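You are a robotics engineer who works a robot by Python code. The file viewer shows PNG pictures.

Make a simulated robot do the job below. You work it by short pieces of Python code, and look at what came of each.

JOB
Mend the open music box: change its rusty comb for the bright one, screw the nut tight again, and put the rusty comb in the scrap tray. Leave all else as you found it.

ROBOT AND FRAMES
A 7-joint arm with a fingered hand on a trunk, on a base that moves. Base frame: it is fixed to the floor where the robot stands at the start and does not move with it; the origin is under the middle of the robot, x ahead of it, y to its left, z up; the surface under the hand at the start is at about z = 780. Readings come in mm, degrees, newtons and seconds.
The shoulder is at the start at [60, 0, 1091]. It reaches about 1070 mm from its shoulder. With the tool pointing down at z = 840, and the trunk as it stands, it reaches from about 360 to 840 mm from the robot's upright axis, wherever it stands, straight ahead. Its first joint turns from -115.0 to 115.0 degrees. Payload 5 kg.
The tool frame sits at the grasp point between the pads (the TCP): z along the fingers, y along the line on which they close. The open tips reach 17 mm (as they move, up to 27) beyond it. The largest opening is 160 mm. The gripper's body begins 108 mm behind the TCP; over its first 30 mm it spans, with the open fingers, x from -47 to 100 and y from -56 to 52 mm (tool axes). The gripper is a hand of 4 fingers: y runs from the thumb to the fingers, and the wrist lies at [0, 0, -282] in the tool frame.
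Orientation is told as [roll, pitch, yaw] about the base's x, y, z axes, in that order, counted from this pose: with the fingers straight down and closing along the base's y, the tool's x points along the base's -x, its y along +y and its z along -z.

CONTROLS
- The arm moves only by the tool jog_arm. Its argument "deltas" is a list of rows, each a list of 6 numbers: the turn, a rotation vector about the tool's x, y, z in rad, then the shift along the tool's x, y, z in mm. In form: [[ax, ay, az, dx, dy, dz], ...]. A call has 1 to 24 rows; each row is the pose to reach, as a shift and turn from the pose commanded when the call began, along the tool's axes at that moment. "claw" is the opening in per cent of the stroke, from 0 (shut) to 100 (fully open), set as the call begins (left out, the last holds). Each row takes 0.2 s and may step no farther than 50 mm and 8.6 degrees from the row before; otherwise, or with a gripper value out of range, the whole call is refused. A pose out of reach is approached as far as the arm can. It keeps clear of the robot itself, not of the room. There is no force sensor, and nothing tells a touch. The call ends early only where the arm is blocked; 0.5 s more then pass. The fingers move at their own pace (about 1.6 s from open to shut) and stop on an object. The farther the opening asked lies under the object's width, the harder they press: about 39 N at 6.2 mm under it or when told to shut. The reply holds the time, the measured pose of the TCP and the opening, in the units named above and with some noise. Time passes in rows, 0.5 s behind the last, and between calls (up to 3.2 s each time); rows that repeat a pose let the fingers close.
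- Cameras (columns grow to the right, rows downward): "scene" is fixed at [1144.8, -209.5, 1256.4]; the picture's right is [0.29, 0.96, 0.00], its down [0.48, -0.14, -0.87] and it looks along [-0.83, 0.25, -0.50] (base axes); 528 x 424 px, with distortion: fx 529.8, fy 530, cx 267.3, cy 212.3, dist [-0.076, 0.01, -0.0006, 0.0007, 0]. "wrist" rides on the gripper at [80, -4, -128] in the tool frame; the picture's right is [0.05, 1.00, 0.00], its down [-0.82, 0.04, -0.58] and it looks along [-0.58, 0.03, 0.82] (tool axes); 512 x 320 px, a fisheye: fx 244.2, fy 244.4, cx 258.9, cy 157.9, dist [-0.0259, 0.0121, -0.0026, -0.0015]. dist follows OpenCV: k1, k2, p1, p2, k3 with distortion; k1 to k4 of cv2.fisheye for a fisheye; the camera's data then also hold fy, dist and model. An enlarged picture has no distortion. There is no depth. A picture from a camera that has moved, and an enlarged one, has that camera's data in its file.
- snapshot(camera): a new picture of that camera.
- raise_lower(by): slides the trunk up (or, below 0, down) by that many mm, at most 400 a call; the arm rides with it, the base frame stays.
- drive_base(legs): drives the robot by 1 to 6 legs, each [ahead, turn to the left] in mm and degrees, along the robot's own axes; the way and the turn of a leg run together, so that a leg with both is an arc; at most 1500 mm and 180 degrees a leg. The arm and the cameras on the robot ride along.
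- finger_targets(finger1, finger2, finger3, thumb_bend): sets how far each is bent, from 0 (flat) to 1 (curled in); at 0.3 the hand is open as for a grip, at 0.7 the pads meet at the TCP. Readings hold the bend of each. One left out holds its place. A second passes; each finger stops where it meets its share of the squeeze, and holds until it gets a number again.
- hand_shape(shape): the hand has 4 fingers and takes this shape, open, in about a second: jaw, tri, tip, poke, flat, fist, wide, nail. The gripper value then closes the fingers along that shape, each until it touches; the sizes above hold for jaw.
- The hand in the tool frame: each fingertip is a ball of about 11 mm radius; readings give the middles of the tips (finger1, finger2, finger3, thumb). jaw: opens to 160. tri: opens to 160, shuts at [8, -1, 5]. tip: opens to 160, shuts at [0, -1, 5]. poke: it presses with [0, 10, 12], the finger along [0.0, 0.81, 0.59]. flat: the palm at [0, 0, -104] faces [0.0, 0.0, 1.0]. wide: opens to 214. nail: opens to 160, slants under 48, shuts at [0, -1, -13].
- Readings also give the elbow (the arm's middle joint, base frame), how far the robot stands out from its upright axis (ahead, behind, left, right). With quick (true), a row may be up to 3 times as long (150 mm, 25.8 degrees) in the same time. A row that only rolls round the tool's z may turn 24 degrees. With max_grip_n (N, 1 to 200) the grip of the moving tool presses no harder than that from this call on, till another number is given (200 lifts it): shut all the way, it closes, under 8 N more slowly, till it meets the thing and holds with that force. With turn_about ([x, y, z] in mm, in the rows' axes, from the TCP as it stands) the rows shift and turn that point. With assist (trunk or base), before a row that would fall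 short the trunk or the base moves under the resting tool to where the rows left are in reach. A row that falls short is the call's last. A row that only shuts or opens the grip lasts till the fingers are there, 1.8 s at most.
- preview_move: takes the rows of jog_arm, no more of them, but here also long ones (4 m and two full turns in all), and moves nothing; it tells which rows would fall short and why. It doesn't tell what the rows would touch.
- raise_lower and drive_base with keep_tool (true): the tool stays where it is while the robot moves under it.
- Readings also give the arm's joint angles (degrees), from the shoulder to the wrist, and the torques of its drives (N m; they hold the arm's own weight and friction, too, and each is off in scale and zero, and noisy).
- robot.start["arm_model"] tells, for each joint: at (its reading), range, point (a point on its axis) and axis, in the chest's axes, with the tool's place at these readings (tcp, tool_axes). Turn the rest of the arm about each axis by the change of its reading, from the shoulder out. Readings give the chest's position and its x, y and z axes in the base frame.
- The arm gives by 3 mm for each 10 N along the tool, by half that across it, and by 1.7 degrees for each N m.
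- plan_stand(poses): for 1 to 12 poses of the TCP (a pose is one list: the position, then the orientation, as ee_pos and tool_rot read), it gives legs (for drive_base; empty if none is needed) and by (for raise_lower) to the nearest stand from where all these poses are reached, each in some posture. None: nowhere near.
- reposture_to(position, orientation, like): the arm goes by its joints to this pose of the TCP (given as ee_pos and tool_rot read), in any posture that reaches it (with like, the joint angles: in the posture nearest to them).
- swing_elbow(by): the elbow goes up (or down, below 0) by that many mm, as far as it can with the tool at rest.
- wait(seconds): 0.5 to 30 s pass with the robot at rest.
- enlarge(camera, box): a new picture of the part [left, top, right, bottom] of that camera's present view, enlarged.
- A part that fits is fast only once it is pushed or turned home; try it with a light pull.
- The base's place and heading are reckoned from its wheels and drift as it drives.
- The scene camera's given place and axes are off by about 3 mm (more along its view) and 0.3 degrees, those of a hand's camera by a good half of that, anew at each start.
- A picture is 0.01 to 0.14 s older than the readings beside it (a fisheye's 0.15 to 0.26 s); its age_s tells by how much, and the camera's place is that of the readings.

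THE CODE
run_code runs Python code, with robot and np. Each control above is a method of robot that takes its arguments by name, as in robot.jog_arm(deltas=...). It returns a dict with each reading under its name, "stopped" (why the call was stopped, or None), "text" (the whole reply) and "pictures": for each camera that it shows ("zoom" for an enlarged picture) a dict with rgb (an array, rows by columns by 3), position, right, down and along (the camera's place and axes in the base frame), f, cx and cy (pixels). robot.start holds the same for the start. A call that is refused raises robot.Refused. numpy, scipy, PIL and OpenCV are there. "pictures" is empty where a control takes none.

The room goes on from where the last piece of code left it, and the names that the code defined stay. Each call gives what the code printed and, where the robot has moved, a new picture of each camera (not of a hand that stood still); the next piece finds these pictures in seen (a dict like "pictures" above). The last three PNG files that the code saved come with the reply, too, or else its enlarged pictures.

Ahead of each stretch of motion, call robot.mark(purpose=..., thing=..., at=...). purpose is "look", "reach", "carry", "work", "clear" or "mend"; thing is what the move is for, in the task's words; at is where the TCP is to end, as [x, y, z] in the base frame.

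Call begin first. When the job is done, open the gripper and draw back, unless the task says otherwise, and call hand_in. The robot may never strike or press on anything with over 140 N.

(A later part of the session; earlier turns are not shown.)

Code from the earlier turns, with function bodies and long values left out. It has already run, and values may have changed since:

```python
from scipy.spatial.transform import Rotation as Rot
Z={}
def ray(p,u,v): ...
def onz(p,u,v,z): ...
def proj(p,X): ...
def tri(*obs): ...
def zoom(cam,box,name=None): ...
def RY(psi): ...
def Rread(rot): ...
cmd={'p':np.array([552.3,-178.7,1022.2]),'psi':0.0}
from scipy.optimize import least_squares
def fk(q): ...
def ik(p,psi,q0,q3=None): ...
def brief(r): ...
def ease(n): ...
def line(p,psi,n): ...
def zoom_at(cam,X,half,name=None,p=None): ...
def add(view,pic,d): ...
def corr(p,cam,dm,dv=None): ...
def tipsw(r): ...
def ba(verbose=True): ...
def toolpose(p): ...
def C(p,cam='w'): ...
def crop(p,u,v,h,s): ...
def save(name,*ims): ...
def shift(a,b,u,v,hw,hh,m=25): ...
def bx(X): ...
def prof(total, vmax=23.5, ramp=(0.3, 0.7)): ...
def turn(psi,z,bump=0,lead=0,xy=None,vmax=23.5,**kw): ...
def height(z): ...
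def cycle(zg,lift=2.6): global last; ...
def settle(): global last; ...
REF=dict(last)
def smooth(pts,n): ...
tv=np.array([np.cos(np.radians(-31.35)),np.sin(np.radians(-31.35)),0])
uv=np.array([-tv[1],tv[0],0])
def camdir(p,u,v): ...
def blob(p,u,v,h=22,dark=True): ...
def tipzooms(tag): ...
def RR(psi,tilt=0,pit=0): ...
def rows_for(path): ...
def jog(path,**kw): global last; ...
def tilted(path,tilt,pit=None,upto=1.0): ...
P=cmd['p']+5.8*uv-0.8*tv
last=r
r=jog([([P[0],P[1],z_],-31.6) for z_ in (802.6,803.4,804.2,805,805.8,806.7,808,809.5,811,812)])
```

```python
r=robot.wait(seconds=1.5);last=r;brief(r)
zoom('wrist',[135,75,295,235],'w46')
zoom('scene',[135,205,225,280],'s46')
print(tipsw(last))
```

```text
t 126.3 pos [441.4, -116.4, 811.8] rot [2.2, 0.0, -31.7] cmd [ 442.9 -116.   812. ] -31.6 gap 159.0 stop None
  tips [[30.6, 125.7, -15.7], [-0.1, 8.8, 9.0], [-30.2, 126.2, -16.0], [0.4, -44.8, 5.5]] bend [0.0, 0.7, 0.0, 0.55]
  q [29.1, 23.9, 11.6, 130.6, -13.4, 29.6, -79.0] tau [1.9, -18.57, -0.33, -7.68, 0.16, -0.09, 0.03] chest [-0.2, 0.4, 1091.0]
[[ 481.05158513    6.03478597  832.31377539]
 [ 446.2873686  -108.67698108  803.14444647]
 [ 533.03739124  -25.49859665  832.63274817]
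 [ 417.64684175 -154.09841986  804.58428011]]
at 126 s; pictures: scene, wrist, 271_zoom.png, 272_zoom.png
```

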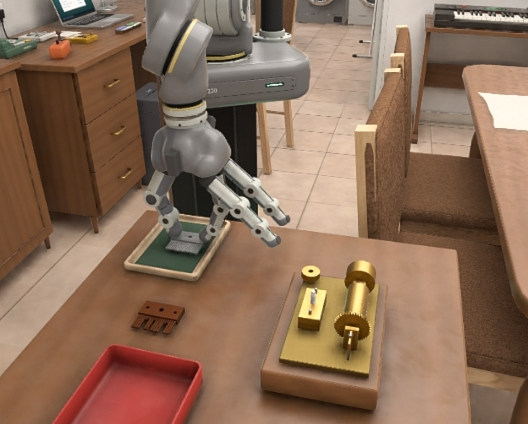

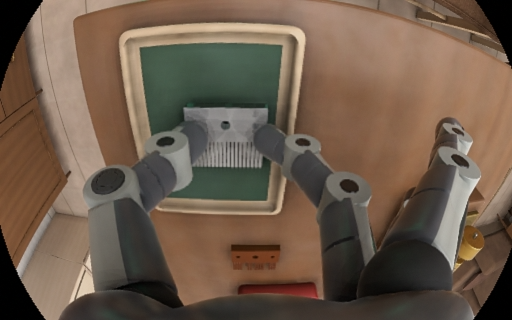

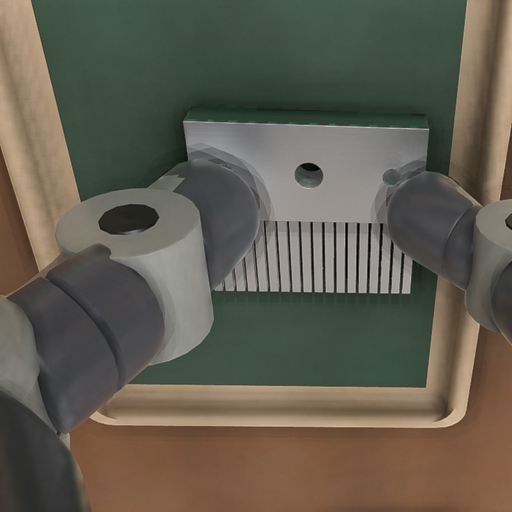

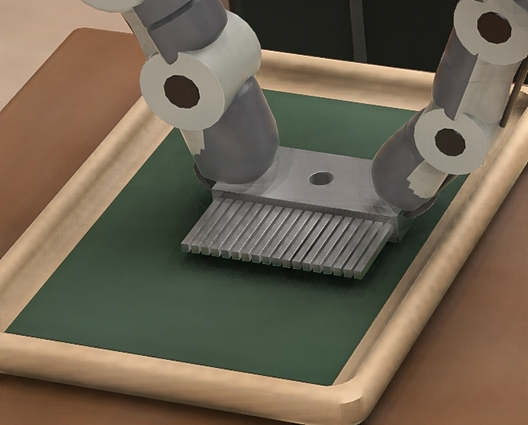

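```python
def tool_ray(p,u,v):
    # ray in the tool frame (mount corrected)
    q=C(p);o,d=ray(q,u,v);P_,R_=toolpose(p);return R_.T@(o-P_),R_.T@d
def bally(p,u,v,r,z,side):
    o,d=tool_ray(p,u,v)
    from scipy.optimize import brentq
    yc=(o+d*(z-o[2])/d[2])[1]
    f=lambda y: np.linalg.norm(np.cross(np.array([0,y,z])-o,d))-r
    return brentq(f,yc,yc+side*30)
for k,t,f,zt,zf,wd in [('w26',(94,240),(404,258),3.9,6.5,55.9),('w28',(141,262),(378,268),3.9,6.5,55.9),('w34',(146,250),(376,262),3.6,5.8,55.9),('w40',(196,212),(412,220),3.6,7,55.9),('w44',(173,208),(391,220),4.8,7.2,55.9),('w32',(130,250),(384,262),4,5.5,55.9),('w8',(194,275),(328,280),2.9,4.2,24.3),('w18',(188,280),(335,280),2.8,5.8,24.8),('w19',(182,272),(343,280),2.9,6,24.3),('w21',(190,275),(336,280),3.5,6,24.8),('w12',(135,270),(388,280),3.6,5.4,0)]:
    a=bally(Z[k],*t,12,zt,-1);b=bally(Z[k],*f,9.7,zf,1);print(k,round(a,1),round(b,1),'sum r',round(b-a-wd,1))
```

```text
w26 -37.2 35.9 sum r 17.2
w28 -37.1 36.0 sum r 17.2
w34 -36.2 35.7 sum r 16.0
w40 -56.8 14.4 sum r 15.3
w44 -62.4 9.5 sum r 15.9
w32 -39.7 37.5 sum r 21.3
w8 -20.2 18.9 sum r 14.8
w18 -21.0 19.9 sum r 16.1
w19 -21.7 20.9 sum r 18.4
w21 -20.8 20.0 sum r 16.0
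w12 -27.9 26.9 sum r 54.8
at 126 s; pictures: none, as the robot has not moved
```

```python
robot.mark(purpose='mend',thing='bright comb',at=[442,-116,812])
r=robot.finger_targets(thumb_bend=0.66);last=r;brief(r)
r=robot.wait(seconds=1.0);last=r;brief(r)
zoom('wrist',[135,75,295,235],'w47')
zoom('scene',[160,218,208,258],'s47')
print(tipsw(last))
```

```text
t 127.1 pos [441.8, -116.1, 813.5] rot [2.0, 0.0, -31.5] cmd [ 442.9 -116.   812. ] -31.6 gap 156.4 stop None
  tips [[30.6, 125.7, -15.7], [-0.7, 9.9, 10.2], [-30.2, 126.2, -16.0], [-0.1, -41.6, 5.8]] bend [0.0, 0.69, 0.0, 0.58]
  q [28.8, 23.8, 11.5, 130.6, -13.6, 29.7, -78.8] tau [1.4, -18.02, -0.52, -7.09, 0.17, 0.0, 0.02] chest [-0.3, 0.4, 1091.0]
t 128.1 pos [441.9, -115.8, 813.3] rot [2.2, -0.1, -31.5] cmd [ 442.9 -116.   812. ] -31.6 gap 155.9 stop None
  tips [[30.6, 125.7, -15.7], [-0.7, 9.9, 10.2], [-30.2, 126.2, -16.0], [-0.1, -41.6, 5.8]] bend [0.0, 0.69, 0.0, 0.58]
  q [29.0, 23.8, 11.6, 130.6, -13.4, 29.7, -79.0] tau [2.02, -18.79, -0.2, -7.34, 0.03, 0.11, -0.06] chest [-0.2, 0.4, 1091.0]
[[ 481.09347883    6.79113273  833.7603371 ]
 [ 447.88495978 -107.40592484  803.48879424]
 [ 533.18848663  -24.56025419  834.18542536]
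 [ 420.39268002 -151.11283825  805.90752802]]
at 128 s; pictures: scene, wrist, 276_zoom.png, 277_zoom.png
```

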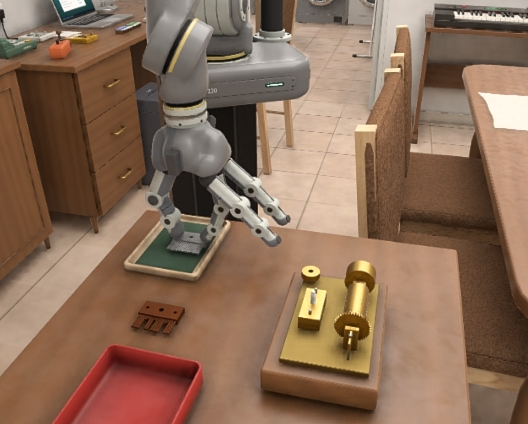

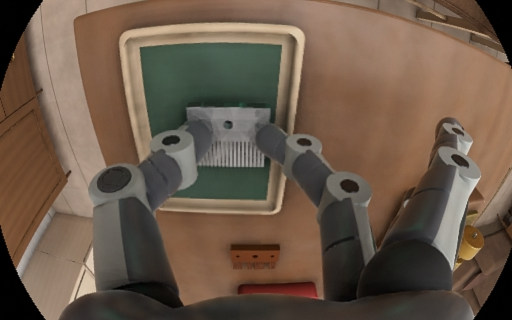

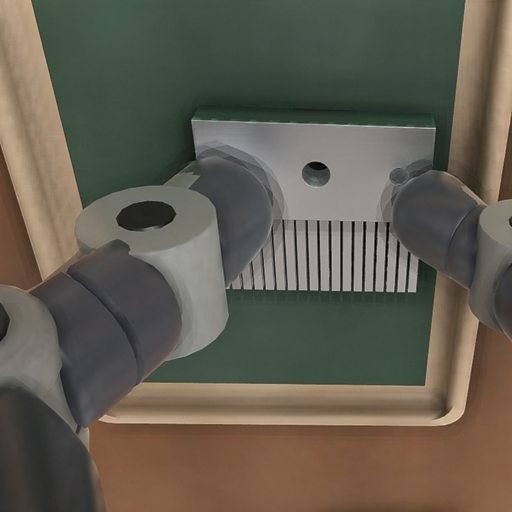

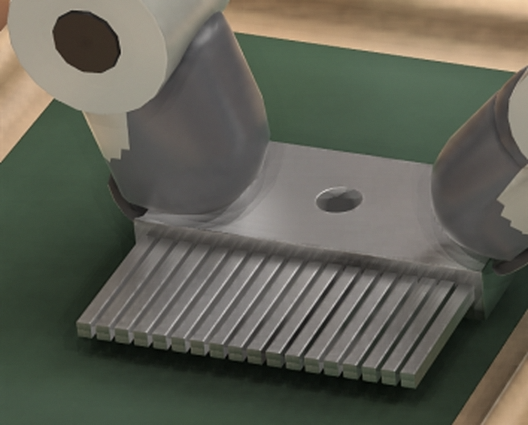

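```python
zoom('scene',[190,220,226,252],'s47f')
robot.mark(purpose='carry',thing='bright comb',at=[672,-8,870])
r=jog([([P[0],P[1],z_],-31.6) for z_ in (813,814.5,816.5,819,821,822)])
zoom('wrist',[135,75,295,235],'w48')
zoom('scene',[160,210,220,260],'s48')
print([shift(Z['w47'],Z['w48'],u,v,22,18) for u,v in [(316,173),(200,125),(428,130),(260,282),(405,284)]])
```

```text
t 129.5 pos [441.9, -115.1, 821.4] rot [2.2, -0.1, -31.5] cmd [ 442.9 -116.   822. ] -31.6 gap 151.3 stop None
  tips [[30.6, 125.7, -15.7], [0.5, 13.2, 11.4], [-30.2, 126.2, -16.0], [0.2, -35.7, 7.4]] bend [0.0, 0.67, 0.0, 0.62]
  q [29.3, 22.6, 12.1, 130.7, -13.3, 31.0, -79.7] tau [1.96, -21.22, -0.06, -9.25, 0.0, 0.17, -0.1] chest [0.0, 0.4, 1091.0]
[(15.83, -1.97, 0.86), (17.27, -0.77, 0.98), (15.85, -2.03, 0.79), (14.17, -1.7, 0.96), (13.4, -2.75, 0.87)]
at 130 s; pictures: scene, wrist, 279_zoom.png, 281_zoom.png, 282_zoom.png
```

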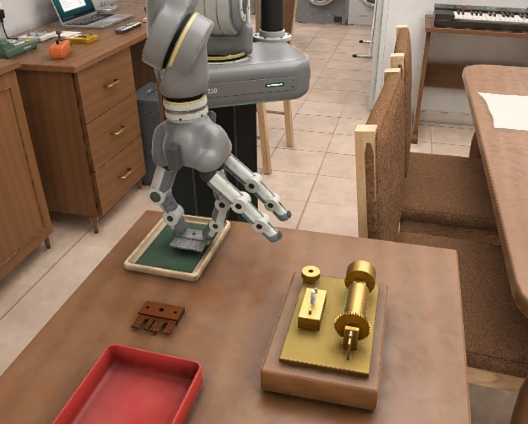

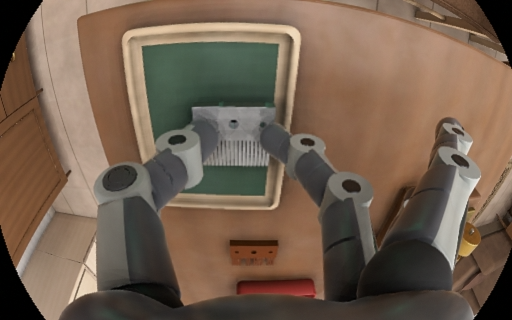

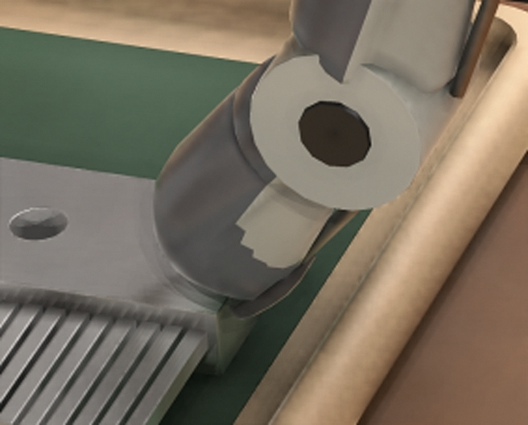

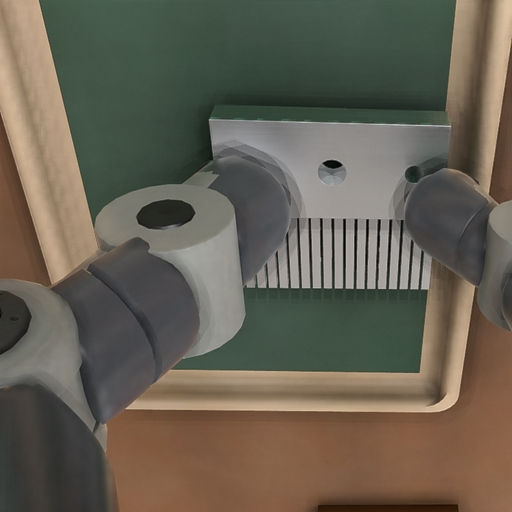

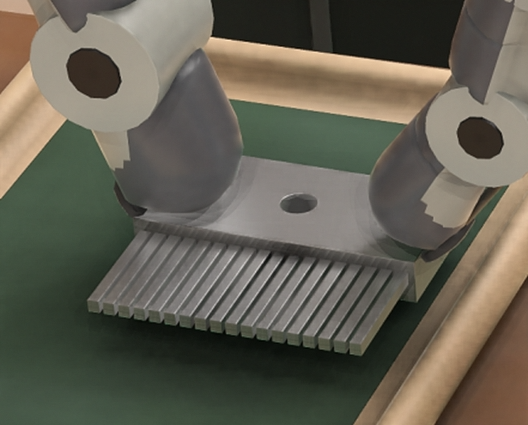

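```python
r=robot.wait(seconds=1.5);last=r;brief(r)
zoom('wrist',[135,75,295,235],'w49')
zoom('scene',[160,210,220,260],'s49')
print([shift(Z['w48'],Z['w49'],u,v,22,18) for u,v in [(332,172),(217,125),(443,128),(275,280),(420,282)]])
print([shift(Z['s48'],Z['s49'],u,v,22,18) for u,v in [(298,203),(100,300),(352,345),(94,72),(480,136)]])
zoom('scene',[192,218,228,250],'s49f')
```

```text
t 131.0 pos [442.0, -115.2, 821.0] rot [2.2, 0.1, -31.6] cmd [ 442.9 -116.   822. ] -31.6 gap 150.9 stop None
  tips [[30.6, 125.7, -15.7], [0.0, 14.0, 12.7], [-30.2, 126.2, -16.0], [-0.3, -34.8, 6.9]] bend [0.0, 0.66, 0.0, 0.62]
  q [29.3, 22.7, 12.0, 130.6, -13.4, 31.0, -79.6] tau [1.3, -21.0, -0.51, -8.44, 0.01, 0.11, -0.08] chest [0.5, 1.1, 1090.6]
[(5.91, -0.93, 0.99), (6.71, -0.71, 0.99), (0.16, -1.1, 0.89), (5.52, -0.89, 0.93), (5.0, -1.24, 0.95)]
[(4.58, 2.23, 0.98), (4.28, 2.11, 0.99), (4.39, 3.31, 0.98), (4.13, 1.87, 1.0), (0.91, 1.02, 1.0)]
at 131 s; pictures: scene, wrist, 285_zoom.png, 286_zoom.png, 287_zoom.png
```

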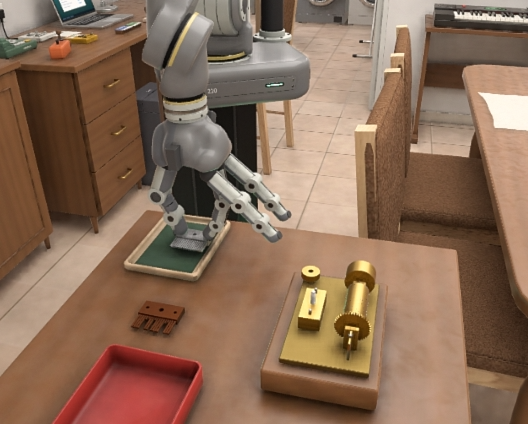

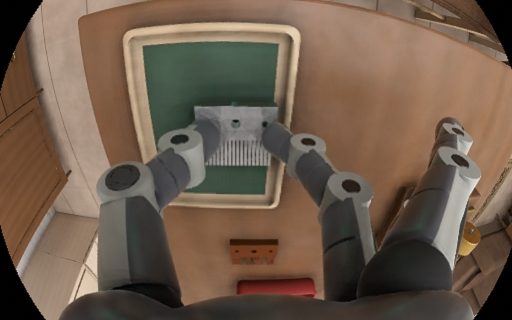

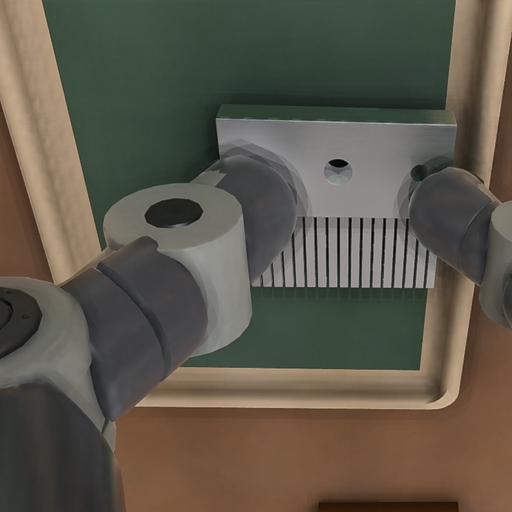

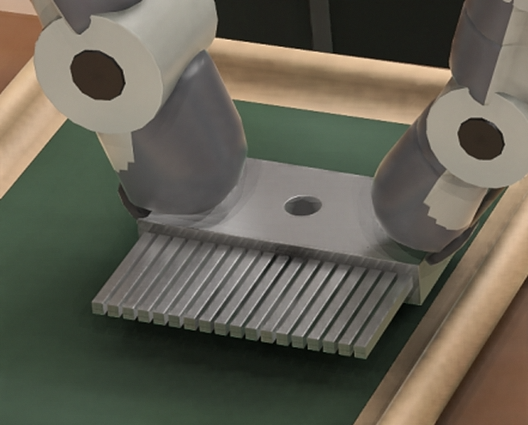

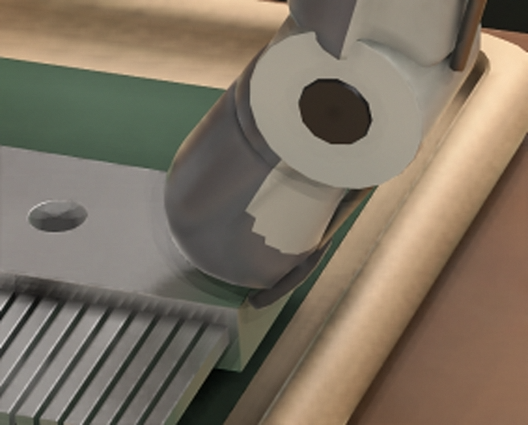

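```python
r=robot.wait(seconds=2);last=r;brief(r)
zoom('wrist',[135,75,295,235],'w50')
zoom('scene',[160,210,220,260],'s50')
print([shift(Z['w49'],Z['w50'],u,v,22,18) for u,v in [(338,171),(223,125),(448,128),(280,280),(425,282)]])
print([shift(Z['s49'],Z['s50'],u,v,22,18) for u,v in [(302,205),(104,302),(356,348),(98,74),(480,137)]])
zoom('wrist',[190,95,290,175],'w50b')
```

```text
t 133.0 pos [442.0, -115.2, 821.0] rot [2.2, 0.1, -31.6] cmd [ 442.9 -116.   822. ] -31.6 gap 150.9 stop None
  tips [[30.6, 125.7, -15.7], [0.0, 14.0, 12.7], [-30.2, 126.2, -16.0], [-0.3, -34.8, 6.9]] bend [0.0, 0.66, 0.0, 0.62]
  q [29.3, 22.7, 12.0, 130.6, -13.4, 31.0, -79.6] tau [2.3, -21.04, -0.56, -9.09, 0.07, 0.16, 0.0] chest [0.5, 1.1, 1090.6]
[(0.0, 0.0, 1.0), (0.01, -0.01, 1.0), (0.02, 0.02, 1.0), (0.0, 0.0, 1.0), (0.02, 0.0, 1.0)]
[(0.07, 0.11, 1.0), (-0.02, 0.12, 1.0), (0.0, 0.09, 1.0), (-0.14, 0.16, 1.0), (-0.11, 0.16, 1.0)]
at 133 s; pictures: scene, wrist, 290_zoom.png, 291_zoom.png, 292_zoom.png
```

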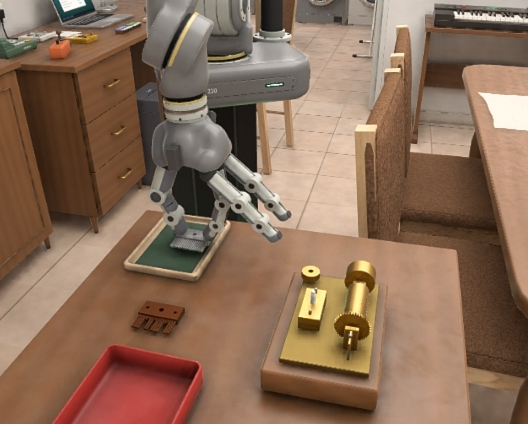

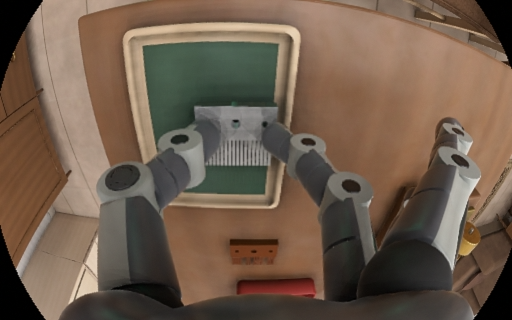

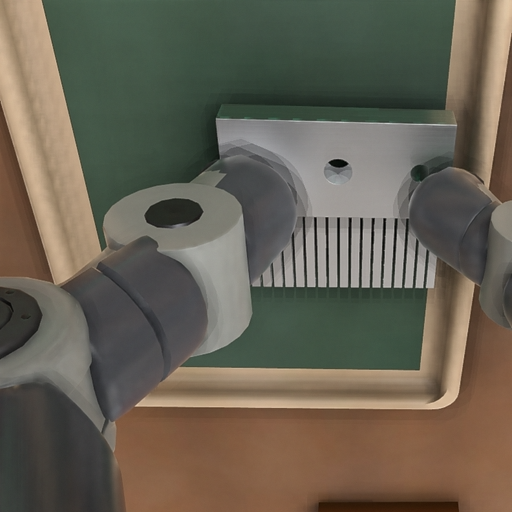

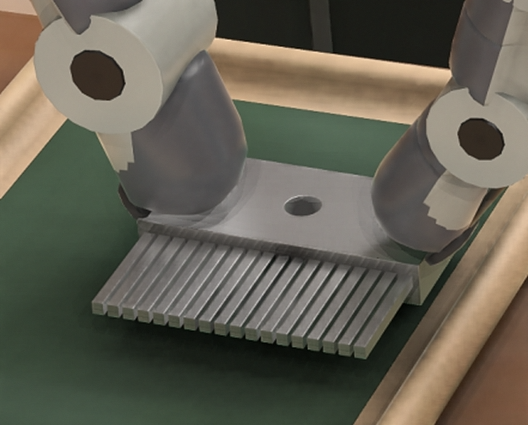

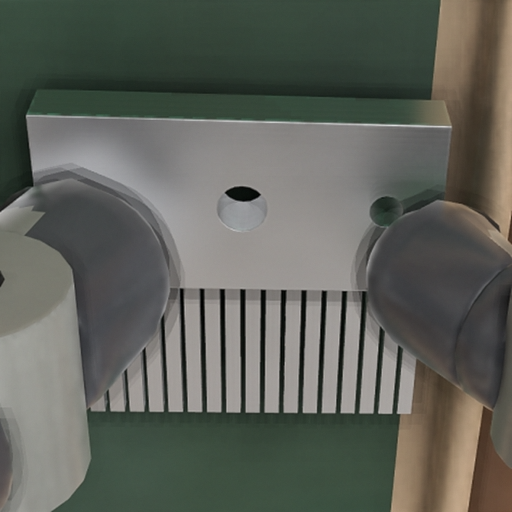

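```python
q=C(Z['w33']);o33=onz(q,259,210,795.8);e=onz(q,341.5,214,795.8)-onz(q,175,205,795.8);e/=np.linalg.norm(e);ex=np.array([-e[1],e[0],0])
for nm,a,zz in [('bl',(139,152),795.8),('br',(383,166),795.8),('fl',(144,251),795.8),('fr',(367,263),795.8),('tl',(153,324),793.05),('tr',(351,333),793.05)]:
    d=onz(q,*a,zz)-o33;print(nm,round(d@ex,2),round(d@e,2))
M=dict(c=(0,0,0),hl=(0,-20,0),hr=(0,20,0),bl=(13,-28,0),br=(13,28,0),fl=(-13,-28,0),fr=(-13,28,0),bbl=(13,-28,9),bbr=(13,28,9),fbr=(-13,28,9),tl=(-37,-26.3,2.75),tr=(-37,26.3,2.75))
def fitpose(obs,X0,R0_,free_shift=True):
    def f(x,det=False):
        R=R0_@Rot.from_rotvec(x[3:6]).as_matrix();res=[]
        for p,cam,k,u,v in obs:
            X=X0+x[:3]+R@np.array(M[k],float)+(x[6:9] if cam=='s' else 0)
            q=C(p,cam);o,d=ray(q,u,v);res.append(np.cross(X-o,d)/(0.12 if cam=='w' else 0.2))
        res.append(x[6:9]/0.6)
        return np.concatenate(res)
    s=least_squares(f,np.zeros(9));x=s.x;sd=np.sqrt(np.diag(np.linalg.inv(s.jac.T@s.jac)))
    print('res',[round(float(np.linalg.norm(r_)*0.15),2) for r_ in s.fun.reshape(-1,3)],'sd',sd[:3].round(2),np.degrees(sd[3:6]).round(2),'shift',x[6:].round(2))
    return X0+x[:3],R0_@Rot.from_rotvec(x[3:6]).as_matrix()
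w,s=Z['w50b'],Z['s50']
obs=[(w,'w','bl',27,115),(w,'w','br',452,126),(w,'w','bbl',38,89),(w,'w','bbr',444,100),(w,'w','c',242,208.5),(w,'w','hr',386,211),(w,'w','tr',411,414),
(s,'s','c',302.5,205.5),(s,'s','fl',137,219),(s,'s','fr',419,264),(s,'s','fbr',421,304),(s,'s','tl',92,300),(s,'s','tr',366,347)]
Xc,Rc_=fitpose(obs,np.array([428,-128,802.]),RY(-31.6))
P0,Rt=toolpose(w)
gX=Rt.T@(Xc-P0);gR=Rt.T@Rc_
print(Xc,Rot.from_matrix(RY(-31.6).T@Rc_).as_euler('xyz',degrees=True),'in tool',gX,Rot.from_matrix(gR).as_euler('xyz',degrees=True))
obs=[(w,'w','bl',27,115),(w,'w','br',452,126),(w,'w','bbl',38,89),(w,'w','bbr',444,100),(w,'w','c',242,208.5),(w,'w','hr',386,211),(w,'w','tr',411,414)]
X2,R2=fitpose(obs,np.array([428,-128,802.]),RY(-31.6));print(Rt.T@(X2-P0),Rot.from_matrix(Rt.T@R2).as_euler('xyz',degrees=True))
zoom('scene',[295,283,335,333],'sblock')
zoom('scene',[150,210,222,266],'s50b')
```

```text
bl 12.92 -27.98
br 12.88 27.91
fl -12.94 -27.92
fr -13.09 27.88
tl -37.25 -26.88
tr -37.1 27.18
res [0.07, 0.18, 0.1, 0.07, 0.14, 0.15, 0.21, 0.02, 0.11, 0.03, 0.12, 0.25, 0.28, 0.16] sd [0.11 0.08 0.24] [0.18 0.24 0.09] shift [-0.19  0.31  0.52]
[ 432.78498682 -124.29432963  801.34357078] [ 1.01878302 -0.67022233 -0.2133781 ] in tool [  4.87878988 -13.42819089  20.11565824] [ 3.23257689 -0.90169136 -0.17811694]
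res [0.09, 0.14, 0.08, 0.08, 0.06, 0.12, 0.07, 0.0] sd [0.12 0.09 0.27] [0.42 0.33 0.16] shift [0. 0. 0.]
[  4.78090994 -13.51207647  20.34089466] [ 2.47723553 -0.7155961  -0.40392908]
at 133 s; pictures: 294_zoom.png, 295_zoom.png
```

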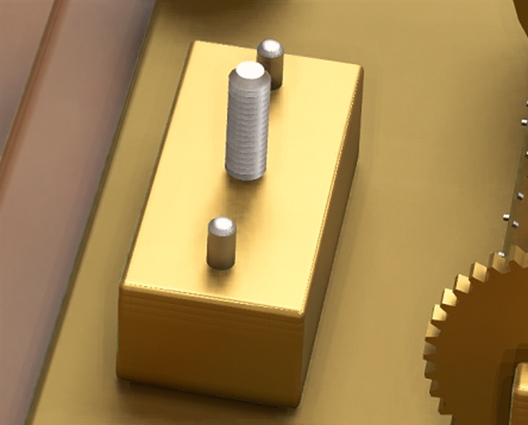

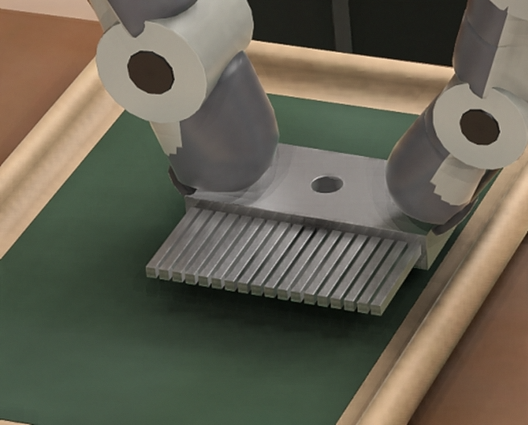

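```python
STUD=np.array([689.9,-22.9,851.3]);PSI=59.75
Rf=RR(PSI,-3.1,0.8)
def tcp_for(X,Rf): return np.array(X)-Rf@gX
Hh=tcp_for(STUD+[0,0,27],Rf)+[0.3,-0.3,0]
print(Hh,tcp_for(STUD,Rf))
path=tilted(smooth([(448,-113,850,-28),(545,-85,897,14),(660,-36,908,53),(Hh[0],Hh[1],Hh[2],PSI)],24),-3.1,0.8)
print(robot.preview_move(deltas=rows_for(path))['text'])
robot.mark(purpose='carry',thing='bright comb',at=list(map(float,tcp_for(STUD,Rf))))
if len(path)<=24:
    r=jog(path);settle()
    zoom('wrist',[190,80,290,180],'w51')
    zoom('scene',[280,255,360,335],'s51')
```

```text
[682.1608909  -12.5280668  899.04225577] [681.8608909  -12.2280668  872.04225577]
rows 24 max step 22.5 8.2
every row is in reach
fingertips at the last pose, as now bent (base frame): [[559.0, 25.0, 922.0], [669.0, -5.0, 887.0], [589.0, 77.0, 921.0], [712.0, -30.0, 890.0]]
t 138.1 pos [682.0, -12.8, 898.5] rot [3.1, 1.0, 59.5] cmd [682.2 -12.5 899. ] 59.8 gap 150.9 stop None
  tips [[30.6, 125.7, -15.7], [0.0, 14.0, 12.7], [-30.2, 126.2, -16.0], [-0.3, -34.8, 6.9]] bend [0.0, 0.66, 0.0, 0.62]
  q [20.1, 44.4, 29.0, 81.2, -42.1, 74.4, -157.7] tau [2.35, -34.01, 2.32, -12.25, -0.04, 0.27, 0.07] chest [0.5, 1.2, 1090.6]
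t 138.6 pos [682.0, -12.9, 898.5] rot [3.1, 1.0, 59.5] cmd [682.2 -12.5 899. ] 59.8 gap 150.9 stop None
  tips [[30.6, 125.7, -15.7], [0.0, 14.0, 12.7], [-30.2, 126.2, -16.0], [-0.3, -34.8, 6.9]] bend [0.0, 0.66, 0.0, 0.62]
  q [20.2, 44.4, 29.0, 81.3, -42.1, 74.3, -157.7] tau [1.78, -33.29, 3.3, -11.48, -0.06, 0.35, -0.03] chest [0.6, 1.1, 1090.6]
at 139 s; pictures: scene, wrist, 299_zoom.png, 300_zoom.png
```

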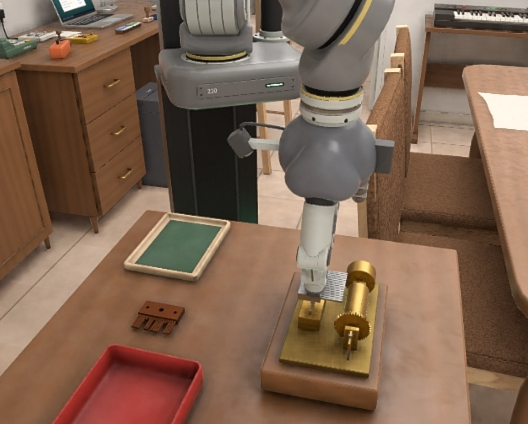

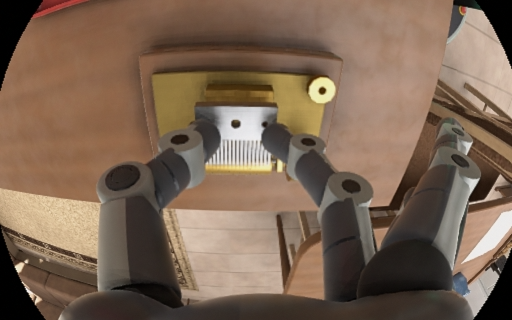

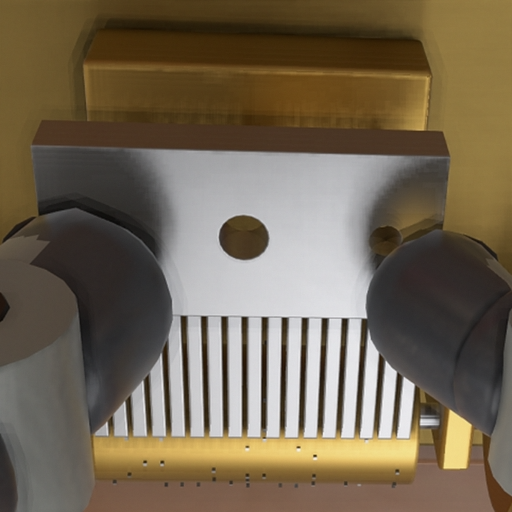

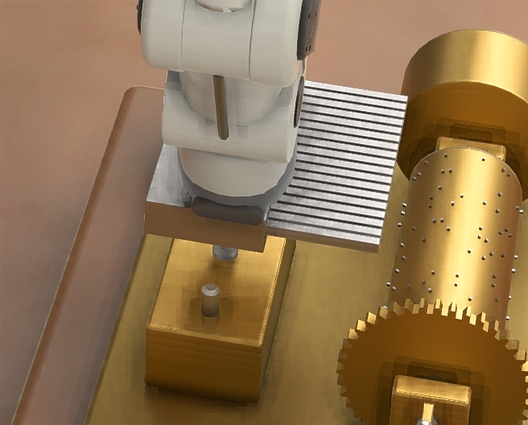

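```python
sb=C(Z['sblock'],'s');a=C(Z['w26a']);b=C(Z['w26b'])
ST,e1=tri((sb,250,70),(a,427.5,431));PA,e2=tri((sb,222.5,224),(a,180,348));PB,e3=tri((sb,270,47),(b,269,371))
print(ST.round(2),PA.round(2),PB.round(2),e1,e2,e3,np.degrees(np.arctan2(*(PA-PB)[[1,0]])),np.linalg.norm(PA-PB))
print('scene only',onz(sb,250,70,ST[2]),onz(sb,222.5,224,849.3),onz(sb,270,47,849.3))
w,s=Z['w51'],Z['s51']
obs=[(w,'w','bl',32,145),(w,'w','br',451,156),(w,'w','bbl',42,120),(w,'w','bbr',444,131),(w,'w','c',244,237.5),(w,'w','hr',385.5,240.5),(w,'w','tr',410,439),
(s,'s','bl',145,200),(s,'s','bbl',144,233),(s,'s','fl',267,221),(s,'s','tl',380,243),(s,'s','tr',408,96)]
M['tl']=(-37.15,-27,2.75);M['tr']=(-37.15,27,2.75)
Xc,Rc_=fitpose(obs,STUD+[0,0,27],RY(PSI))
P0,Rt=toolpose(w)
print(Xc,Rot.from_matrix(RY(PSI).T@Rc_).as_euler('xyz',degrees=True),'in tool',Rt.T@(Xc-P0),Rot.from_matrix(Rt.T@Rc_).as_euler('xyz',degrees=True))
Rb=RY(PSI)
for nm,p,pts in [('w26',Z['w26'],[((99,81),825),((411,96),825)]),('w27',Z['w27'],[((101,64),841.6),((398,77),841.6),((111,30),825),((389,43),825),((145,124),842.3),((246,126),842.3),((351,135),842.3)]),('w51',w,[((82,66),841.6),((433,77),841.6),((94,29),825),((421,41),825)])]:
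    q=C(p);print(nm,[(Rb.T@(onz(q,*uv_,zz)-STUD))[:2].round(2) for uv_,zz in pts])
print('comb',(Rb.T@(Xc-STUD)).round(2),'stud',(Rb.T@(ST-STUD)).round(2),'pins',(Rb.T@(PA-STUD)).round(2),(Rb.T@(PB-STUD)).round(2))
```

```text
[689.73 -22.67 859.79] [707.19 -32.92 848.74] [672.47 -12.36 848.42] [0.011189443240462811, 0.011189443240544163] [0.09190023295039709, 0.09190023295038907] [0.1084400679351063, 0.10844006793512474] -30.625378582278227 40.34678524976521
scene only [689.73457862 -22.68167255 859.79388286] [707.84034548 -33.26782628 849.3       ] [673.5622847  -12.91793798 849.3       ]
res [0.06, 0.02, 0.09, 0.26, 0.07, 0.07, 0.27, 0.02, 0.06, 0.3, 0.3, 0.22, 0.29] sd [0.07 0.11 0.24] [0.25 0.24 0.1 ] shift [-0.89 -0.07  0.72]
[692.56370399 -24.24854544 877.74003236] [0.61891916 0.55073309 0.50698258] in tool [  4.86008838 -13.42456405  20.21431758] [ 3.7114414  -0.57863358  0.20992591]
w26 [array([ 12.97, -27.53]), array([12.92, 27.91])]
w27 [array([ 10.56, -28.79]), array([10.88, 27.52]), array([ 11.37, -29.09]), array([11.57, 27.51]), array([ -0.95, -20.67]), array([-0.35, -0.94]), array([-1.2 , 19.76])]
w51 [array([ 11.57, -29.33]), array([11.32, 26.77]), array([ 12.44, -29.47]), array([12.02, 26.46])]
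comb [ -0.18  -2.98 -26.44] stud [-0.11  0.26 -8.49] pins [ -0.06 -19.98   2.56] [-0.32 20.36  2.88]
at 139 s; pictures: none, as the robot has not moved
```

```python
print(toolpose(Z['w51'])[0],last['ee_pos'],toolpose(Z['w26'])[0],REF['ee_pos'])
Pn=cmd['p']+Rb@np.array([-0.5,1.7,6.8])
r=jog(tilted(smooth([(*Pn,PSI)],4),-3.3,0.7));settle()
zoom('wrist',[190,80,290,180],'w52')
zoom('scene',[280,255,360,335],'s52')
print([shift(Z['w51'],Z['w52'],u,v,16,14) for u,v in [(244,237),(38,138),(446,148),(405,432),(88,66),(427,74),(98,32),(417,44)]])
print([shift(Z['s51'],Z['s52'],u,v,14,14,40) for u,v in [(150,215),(375,240),(402,102)]])
```

```text
[684.63168082 -13.45899694 898.55090495] [682.0, -12.9, 898.5] [691.79174641 -20.1991083  855.44407067] [690.8, -19.9, 853.9]
rows 4 max step 2.3 0.0
t 139.7 pos [681.0, -11.2, 892.2] rot [3.1, 1.0, 59.5] cmd [680.9 -11.2 892.2] 59.8 gap 150.9 stop None
  tips [[30.6, 125.7, -15.7], [0.0, 14.0, 12.7], [-30.2, 126.2, -16.0], [-0.3, -34.8, 6.9]] bend [0.0, 0.66, 0.0, 0.62]
  q [20.1, 44.7, 28.9, 82.0, -42.0, 73.2, -156.9] tau [1.94, -32.87, 3.28, -12.63, -0.07, 0.42, 0.02] chest [0.6, 1.2, 1090.6]
t 140.2 pos [681.1, -11.3, 892.3] rot [3.1, 1.0, 59.5] cmd [680.9 -11.2 892.2] 59.8 gap 150.9 stop None
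  tips [[30.6, 125.7, -15.7], [0.0, 14.0, 12.7], [-30.2, 126.2, -16.0], [-0.3, -34.8, 6.9]] bend [0.0, 0.66, 0.0, 0.62]
  q [20.1, 44.7, 28.9, 81.9, -42.0, 73.2, -156.9] tau [2.51, -33.05, 3.75, -12.07, -0.01, 0.45, 0.12] chest [0.6, 1.1, 1090.6]
[(-17.94, -12.83, 0.51), (0.0, -0.03, 0.99), (-0.0, 0.02, 1.0), (2.0, -25.0, 0.79), (-21.17, 10.26, 0.99), (-9.23, 9.67, 0.91), (-20.06, 8.88, 0.98), (-9.01, 8.93, 0.99)]
[(18.19, 20.85, 0.85), (1.34, 18.23, 0.96), (1.18, 18.18, 0.96)]
at 140 s; pictures: scene, wrist, 304_zoom.png, 305_zoom.png
```

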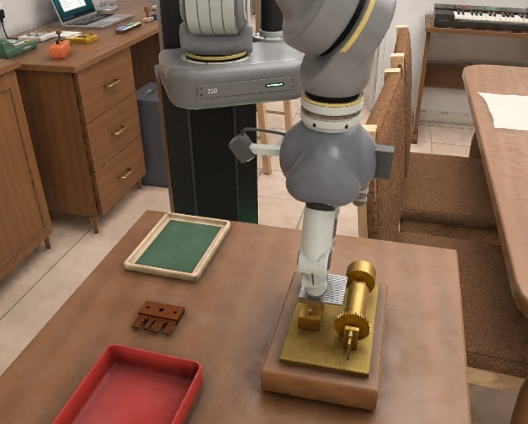

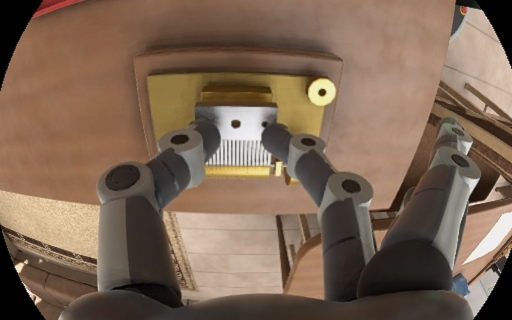

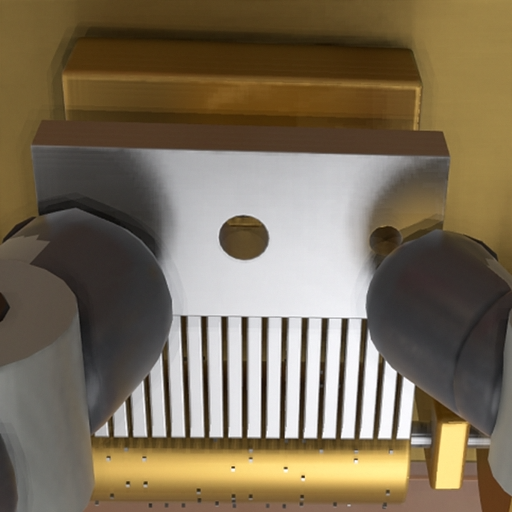

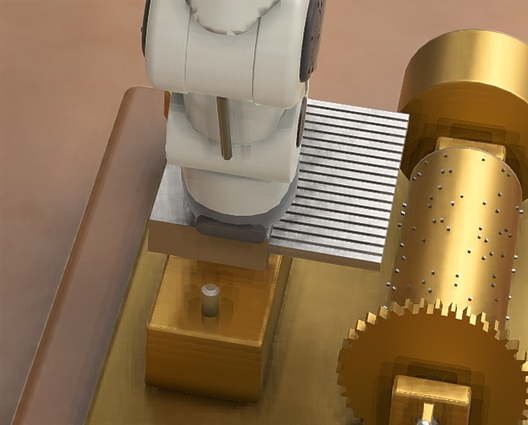

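```python
w,s=Z['w52'],Z['s52']
obs=[(w,'w','bl',32,145),(w,'w','br',451,156),(w,'w','bbl',42,120),(w,'w','bbr',444,131),(w,'w','c',244,237.5),(w,'w','hr',385.5,240.5),(w,'w','tr',410,439),
(s,'s','bl',149,220),(s,'s','bbl',148,251),(s,'s','fl',269.5,239.5),(s,'s','tl',381.3,261.2),(s,'s','tr',409.2,114.2)]
Xc,Rc_=fitpose(obs,STUD+[0,0,20],RY(PSI))
print('comb',(Rb.T@(Xc-STUD)).round(2),Rot.from_matrix(RY(PSI).T@Rc_).as_euler('xyz',degrees=True))
q=C(w);print([(Rb.T@(onz(q,*uv_,zz)-STUD))[:2].round(2) for uv_,zz in [((82-21.2,66+10.3),841.6),((433-9.2,77+9.7),841.6),((94-20.1,29+8.9),825),((421-9,41+8.9),825)]])
q=C(s,'s');print([(Rb.T@(onz(q,*uv_,zz)-STUD))[:2].round(2) for uv_,zz in [((149,220),Xc[2]),((269.5,239.5),Xc[2]),((381.3,261.2),Xc[2]-2.75),((409.2,114.2),Xc[2]-2.75)]])
q=C(Z['s23b'],'s');print([(Rb.T@(onz(q,*uv_,zz)-STUD))[:2].round(2) for uv_,zz in [((121,302),851.3),((311,331),851.3),((224,278),851.3),((270,101),851.3)]])
```

```text
res [0.03, 0.07, 0.12, 0.28, 0.05, 0.02, 0.26, 0.17, 0.1, 0.27, 0.29, 0.14, 0.04] sd [0.07 0.11 0.24] [0.25 0.24 0.1 ] shift [-0.06  0.16 -0.05]
comb [  0.11   1.52 -19.1 ] [0.47999642 0.38795005 0.47372235]
[array([ 12.6 , -27.02]), array([12.46, 28.95]), array([ 13.34, -27.31]), array([12.94, 28.63])]
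[array([ 13.25, -26.26]), array([-13.  , -26.81]), array([-36.84, -25.18]), array([-37.2 ,  27.62])]
[array([ 12.72, -28.17]), array([-13.38, -28.13]), array([ -0.14, -20.08]), array([-0.22, 19.8 ])]
at 140 s; pictures: none, as the robot has not moved
```

```python
Pn=cmd['p']+Rb@np.array([-0.15,-0.6,0])
r=jog([(Pn+[0,0,-d],PSI) for d in (0.4,1.6,3.2,5.5,8,10,11)]);settle()
zoom('wrist',[190,80,290,180],'w53')
zoom('scene',[280,255,360,335],'s53')
print([shift(Z['w52'],Z['w53'],u,v,16,14) for u,v in [(38,138),(446,148),(386,240),(67,76),(418,84),(78,41),(408,53)]])
print([shift(Z['s52'],Z['s53'],u,v,14,14,50) for u,v in [(154,240),(376,258),(403,120)]])
```

```text
t 141.9 pos [680.8, -10.4, 881.0] rot [3.1, 1.0, 59.5] cmd [681.5 -11.4 881.2] 59.8 gap 150.8 stop None
  tips [[30.6, 125.7, -15.7], [0.0, 14.0, 12.7], [-30.2, 126.2, -16.0], [-0.3, -34.8, 6.9]] bend [0.0, 0.66, 0.0, 0.62]
  q [19.9, 45.7, 28.7, 81.9, -42.1, 72.1, -156.3] tau [1.72, -33.22, 3.54, -11.66, 0.01, 0.23, -0.04] chest [0.6, 1.1, 1090.6]
t 142.4 pos [680.7, -10.5, 881.0] rot [3.1, 1.0, 59.5] cmd [681.5 -11.4 881.2] 59.8 gap 150.8 stop None
  tips [[30.6, 125.7, -15.7], [0.0, 14.0, 12.7], [-30.2, 126.2, -16.0], [-0.3, -34.8, 6.9]] bend [0.0, 0.66, 0.0, 0.62]
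  q [20.0, 45.7, 28.7, 82.0, -42.1, 72.1, -156.3] tau [2.15, -33.97, 3.89, -12.18, 0.02, 0.4, 0.03] chest [0.6, 1.1, 1090.6]
[(0.58, -0.14, 0.97), (0.54, 0.14, 0.98), (0.46, -0.11, 0.95), (-3.39, 20.56, 0.84), (15.58, 22.88, 0.94), (-2.11, 19.05, 0.95), (14.25, 19.71, 0.99)]
[(19.0, -26.22, 0.47), (-2.34, 43.76, 0.88), (-2.84, 41.95, 0.98)]
at 142 s; pictures: scene, wrist, 309_zoom.png, 310_zoom.png
```

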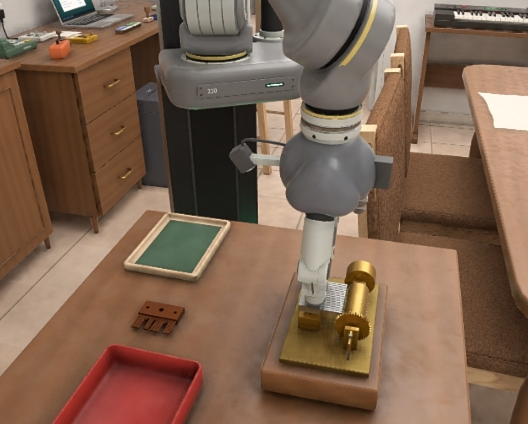

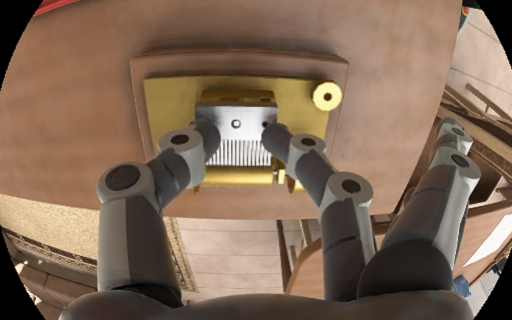

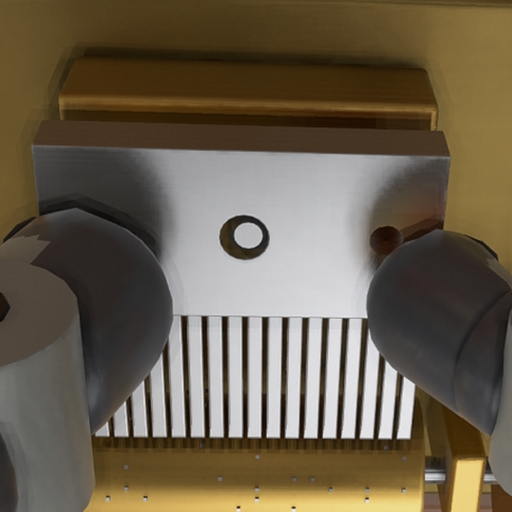

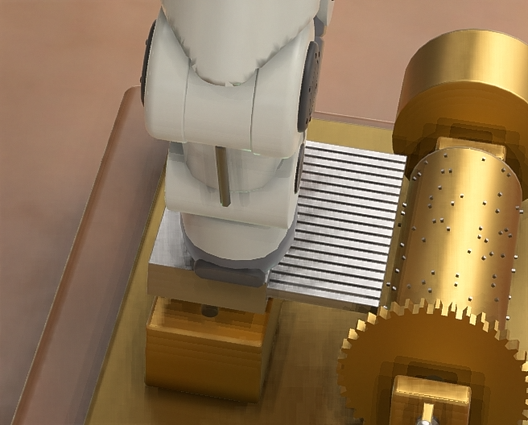

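```python
Pn=cmd['p']+Rb@np.array([0.1,0.4,0])
r=jog([(Pn+[0,0,-d],PSI) for d in (0.8,2,3.5,5.5,7.5,9,9.6)]);settle()
zoom('wrist',[190,80,290,180],'w54')
zoom('scene',[280,255,360,335],'s54')
print([shift(Z['w53'],Z['w54'],u,v,16,14) for u,v in [(38,138),(446,148),(386,240)]])
```

```text
t 144.0 pos [681.0, -10.8, 871.8] rot [3.2, 0.6, 59.8] cmd [681.1 -11.3 871.6] 59.8 gap 150.7 stop None
  tips [[30.6, 125.7, -15.7], [0.0, 14.0, 12.7], [-30.2, 126.2, -16.0], [-0.3, -34.8, 6.9]] bend [0.0, 0.66, 0.0, 0.62]
  q [20.1, 46.4, 28.7, 82.2, -41.9, 71.0, -156.2] tau [1.28, -32.78, 3.44, -11.85, 0.03, 0.49, -0.03] chest [0.4, 1.0, 1090.6]
t 144.5 pos [681.0, -10.7, 871.8] rot [3.2, 0.7, 59.7] cmd [681.1 -11.3 871.6] 59.8 gap 150.7 stop None
  tips [[30.6, 125.7, -15.7], [0.0, 14.0, 12.7], [-30.2, 126.2, -16.0], [-0.3, -34.8, 6.9]] bend [0.0, 0.66, 0.0, 0.62]
  q [20.1, 46.4, 28.7, 82.1, -42.0, 71.1, -156.2] tau [2.23, -32.47, 3.63, -11.05, 0.04, 0.27, -0.03] chest [0.5, 1.1, 1090.6]
[(1.83, -0.96, 0.93), (1.5, -0.72, 0.98), (0.9, -0.8, 0.75)]
at 145 s; pictures: scene, wrist, 314_zoom.png, 315_zoom.png
```

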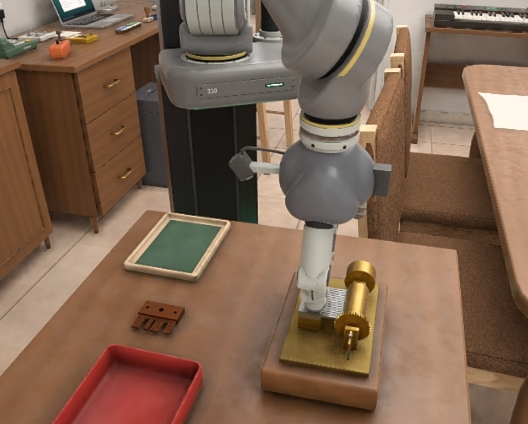

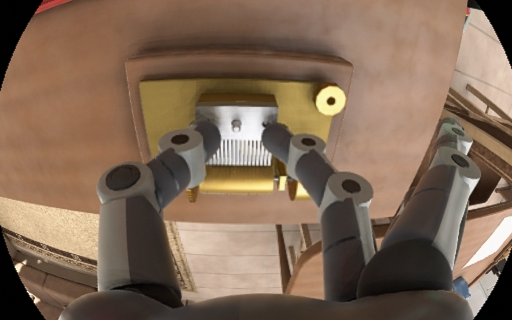

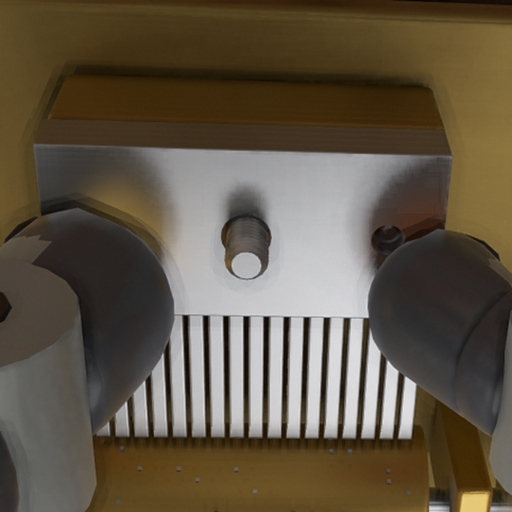

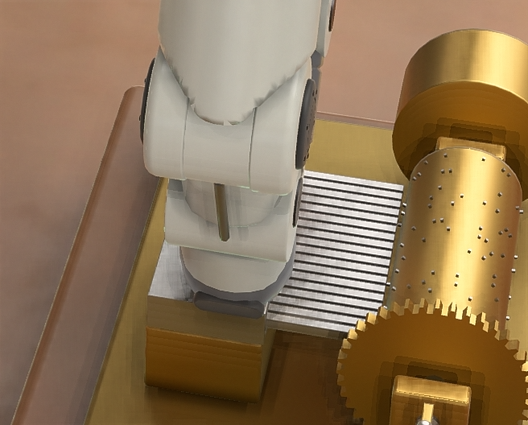

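```python
robot.mark(purpose='clear',thing='bright comb',at=[680,-11,893])
r=robot.hand_shape(shape='tip');last=r;brief(r)
robot.mark(purpose='reach',thing='nut',at=[621.6,0.2,840.5])
path=tilted(smooth([(678,-10,892,57),(645,-4,894,34),(622.5,0,880,17),(621.8,0.1,862,13.7)],15),0,0,upto=0.7)
r=jog(path,claw=21);settle()
zoom('wrist',[205,70,305,170],'w55')
zoom('scene',[285,255,345,335],'s55')
```

```text
t 145.4 pos [681.5, -10.8, 870.8] rot [3.2, 0.7, 59.7] cmd [681.1 -11.3 871.6] 59.8 gap 160.1 stop None
  tips [[30.0, 124.9, -15.5], [0.4, 88.5, 7.4], [-30.0, 125.3, -14.7], [-0.3, -88.1, 6.5]] bend [0.02, 0.31, 0.01, 0.32]
  q [20.0, 46.5, 28.7, 82.2, -42.0, 70.9, -156.1] tau [1.75, -33.1, 2.95, -11.65, 0.05, 0.35, 0.0] chest [0.2, 1.2, 1090.5]
rows 15 max step 10.3 6.9
t 148.9 pos [621.6, 0.0, 861.3] rot [0.1, 0.1, 14.0] cmd [621.8   0.1 862. ] 13.7 gap 33.6 stop None
  tips [[30.0, 124.9, -15.5], [-0.3, 26.9, 6.3], [-29.6, 124.5, -14.4], [-0.2, -29.5, 4.2]] bend [0.01, 0.62, 0.01, 0.61]
  q [16.1, 36.3, 21.1, 99.4, -31.4, 55.5, -106.1] tau [1.7, -28.63, 1.51, -11.86, -0.05, 0.04, 0.01] chest [0.4, 1.2, 1090.6]
t 149.4 pos [621.9, 0.0, 861.1] rot [0.2, 0.1, 13.5] cmd [621.8   0.1 862. ] 13.7 gap 33.6 stop None
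  tips [[29.9, 124.3, -14.6], [-0.3, 26.9, 6.3], [-29.6, 124.5, -14.4], [-0.2, -29.5, 4.2]] bend [0.02, 0.62, 0.01, 0.61]
  q [16.0, 36.3, 20.9, 99.4, -31.4, 55.4, -105.6] tau [1.02, -29.45, 1.6, -11.58, 0.08, 0.16, -0.01] chest [0.5, 1.2, 1090.6]
at 149 s; pictures: scene, wrist, 320_zoom.png, 321_zoom.png
```

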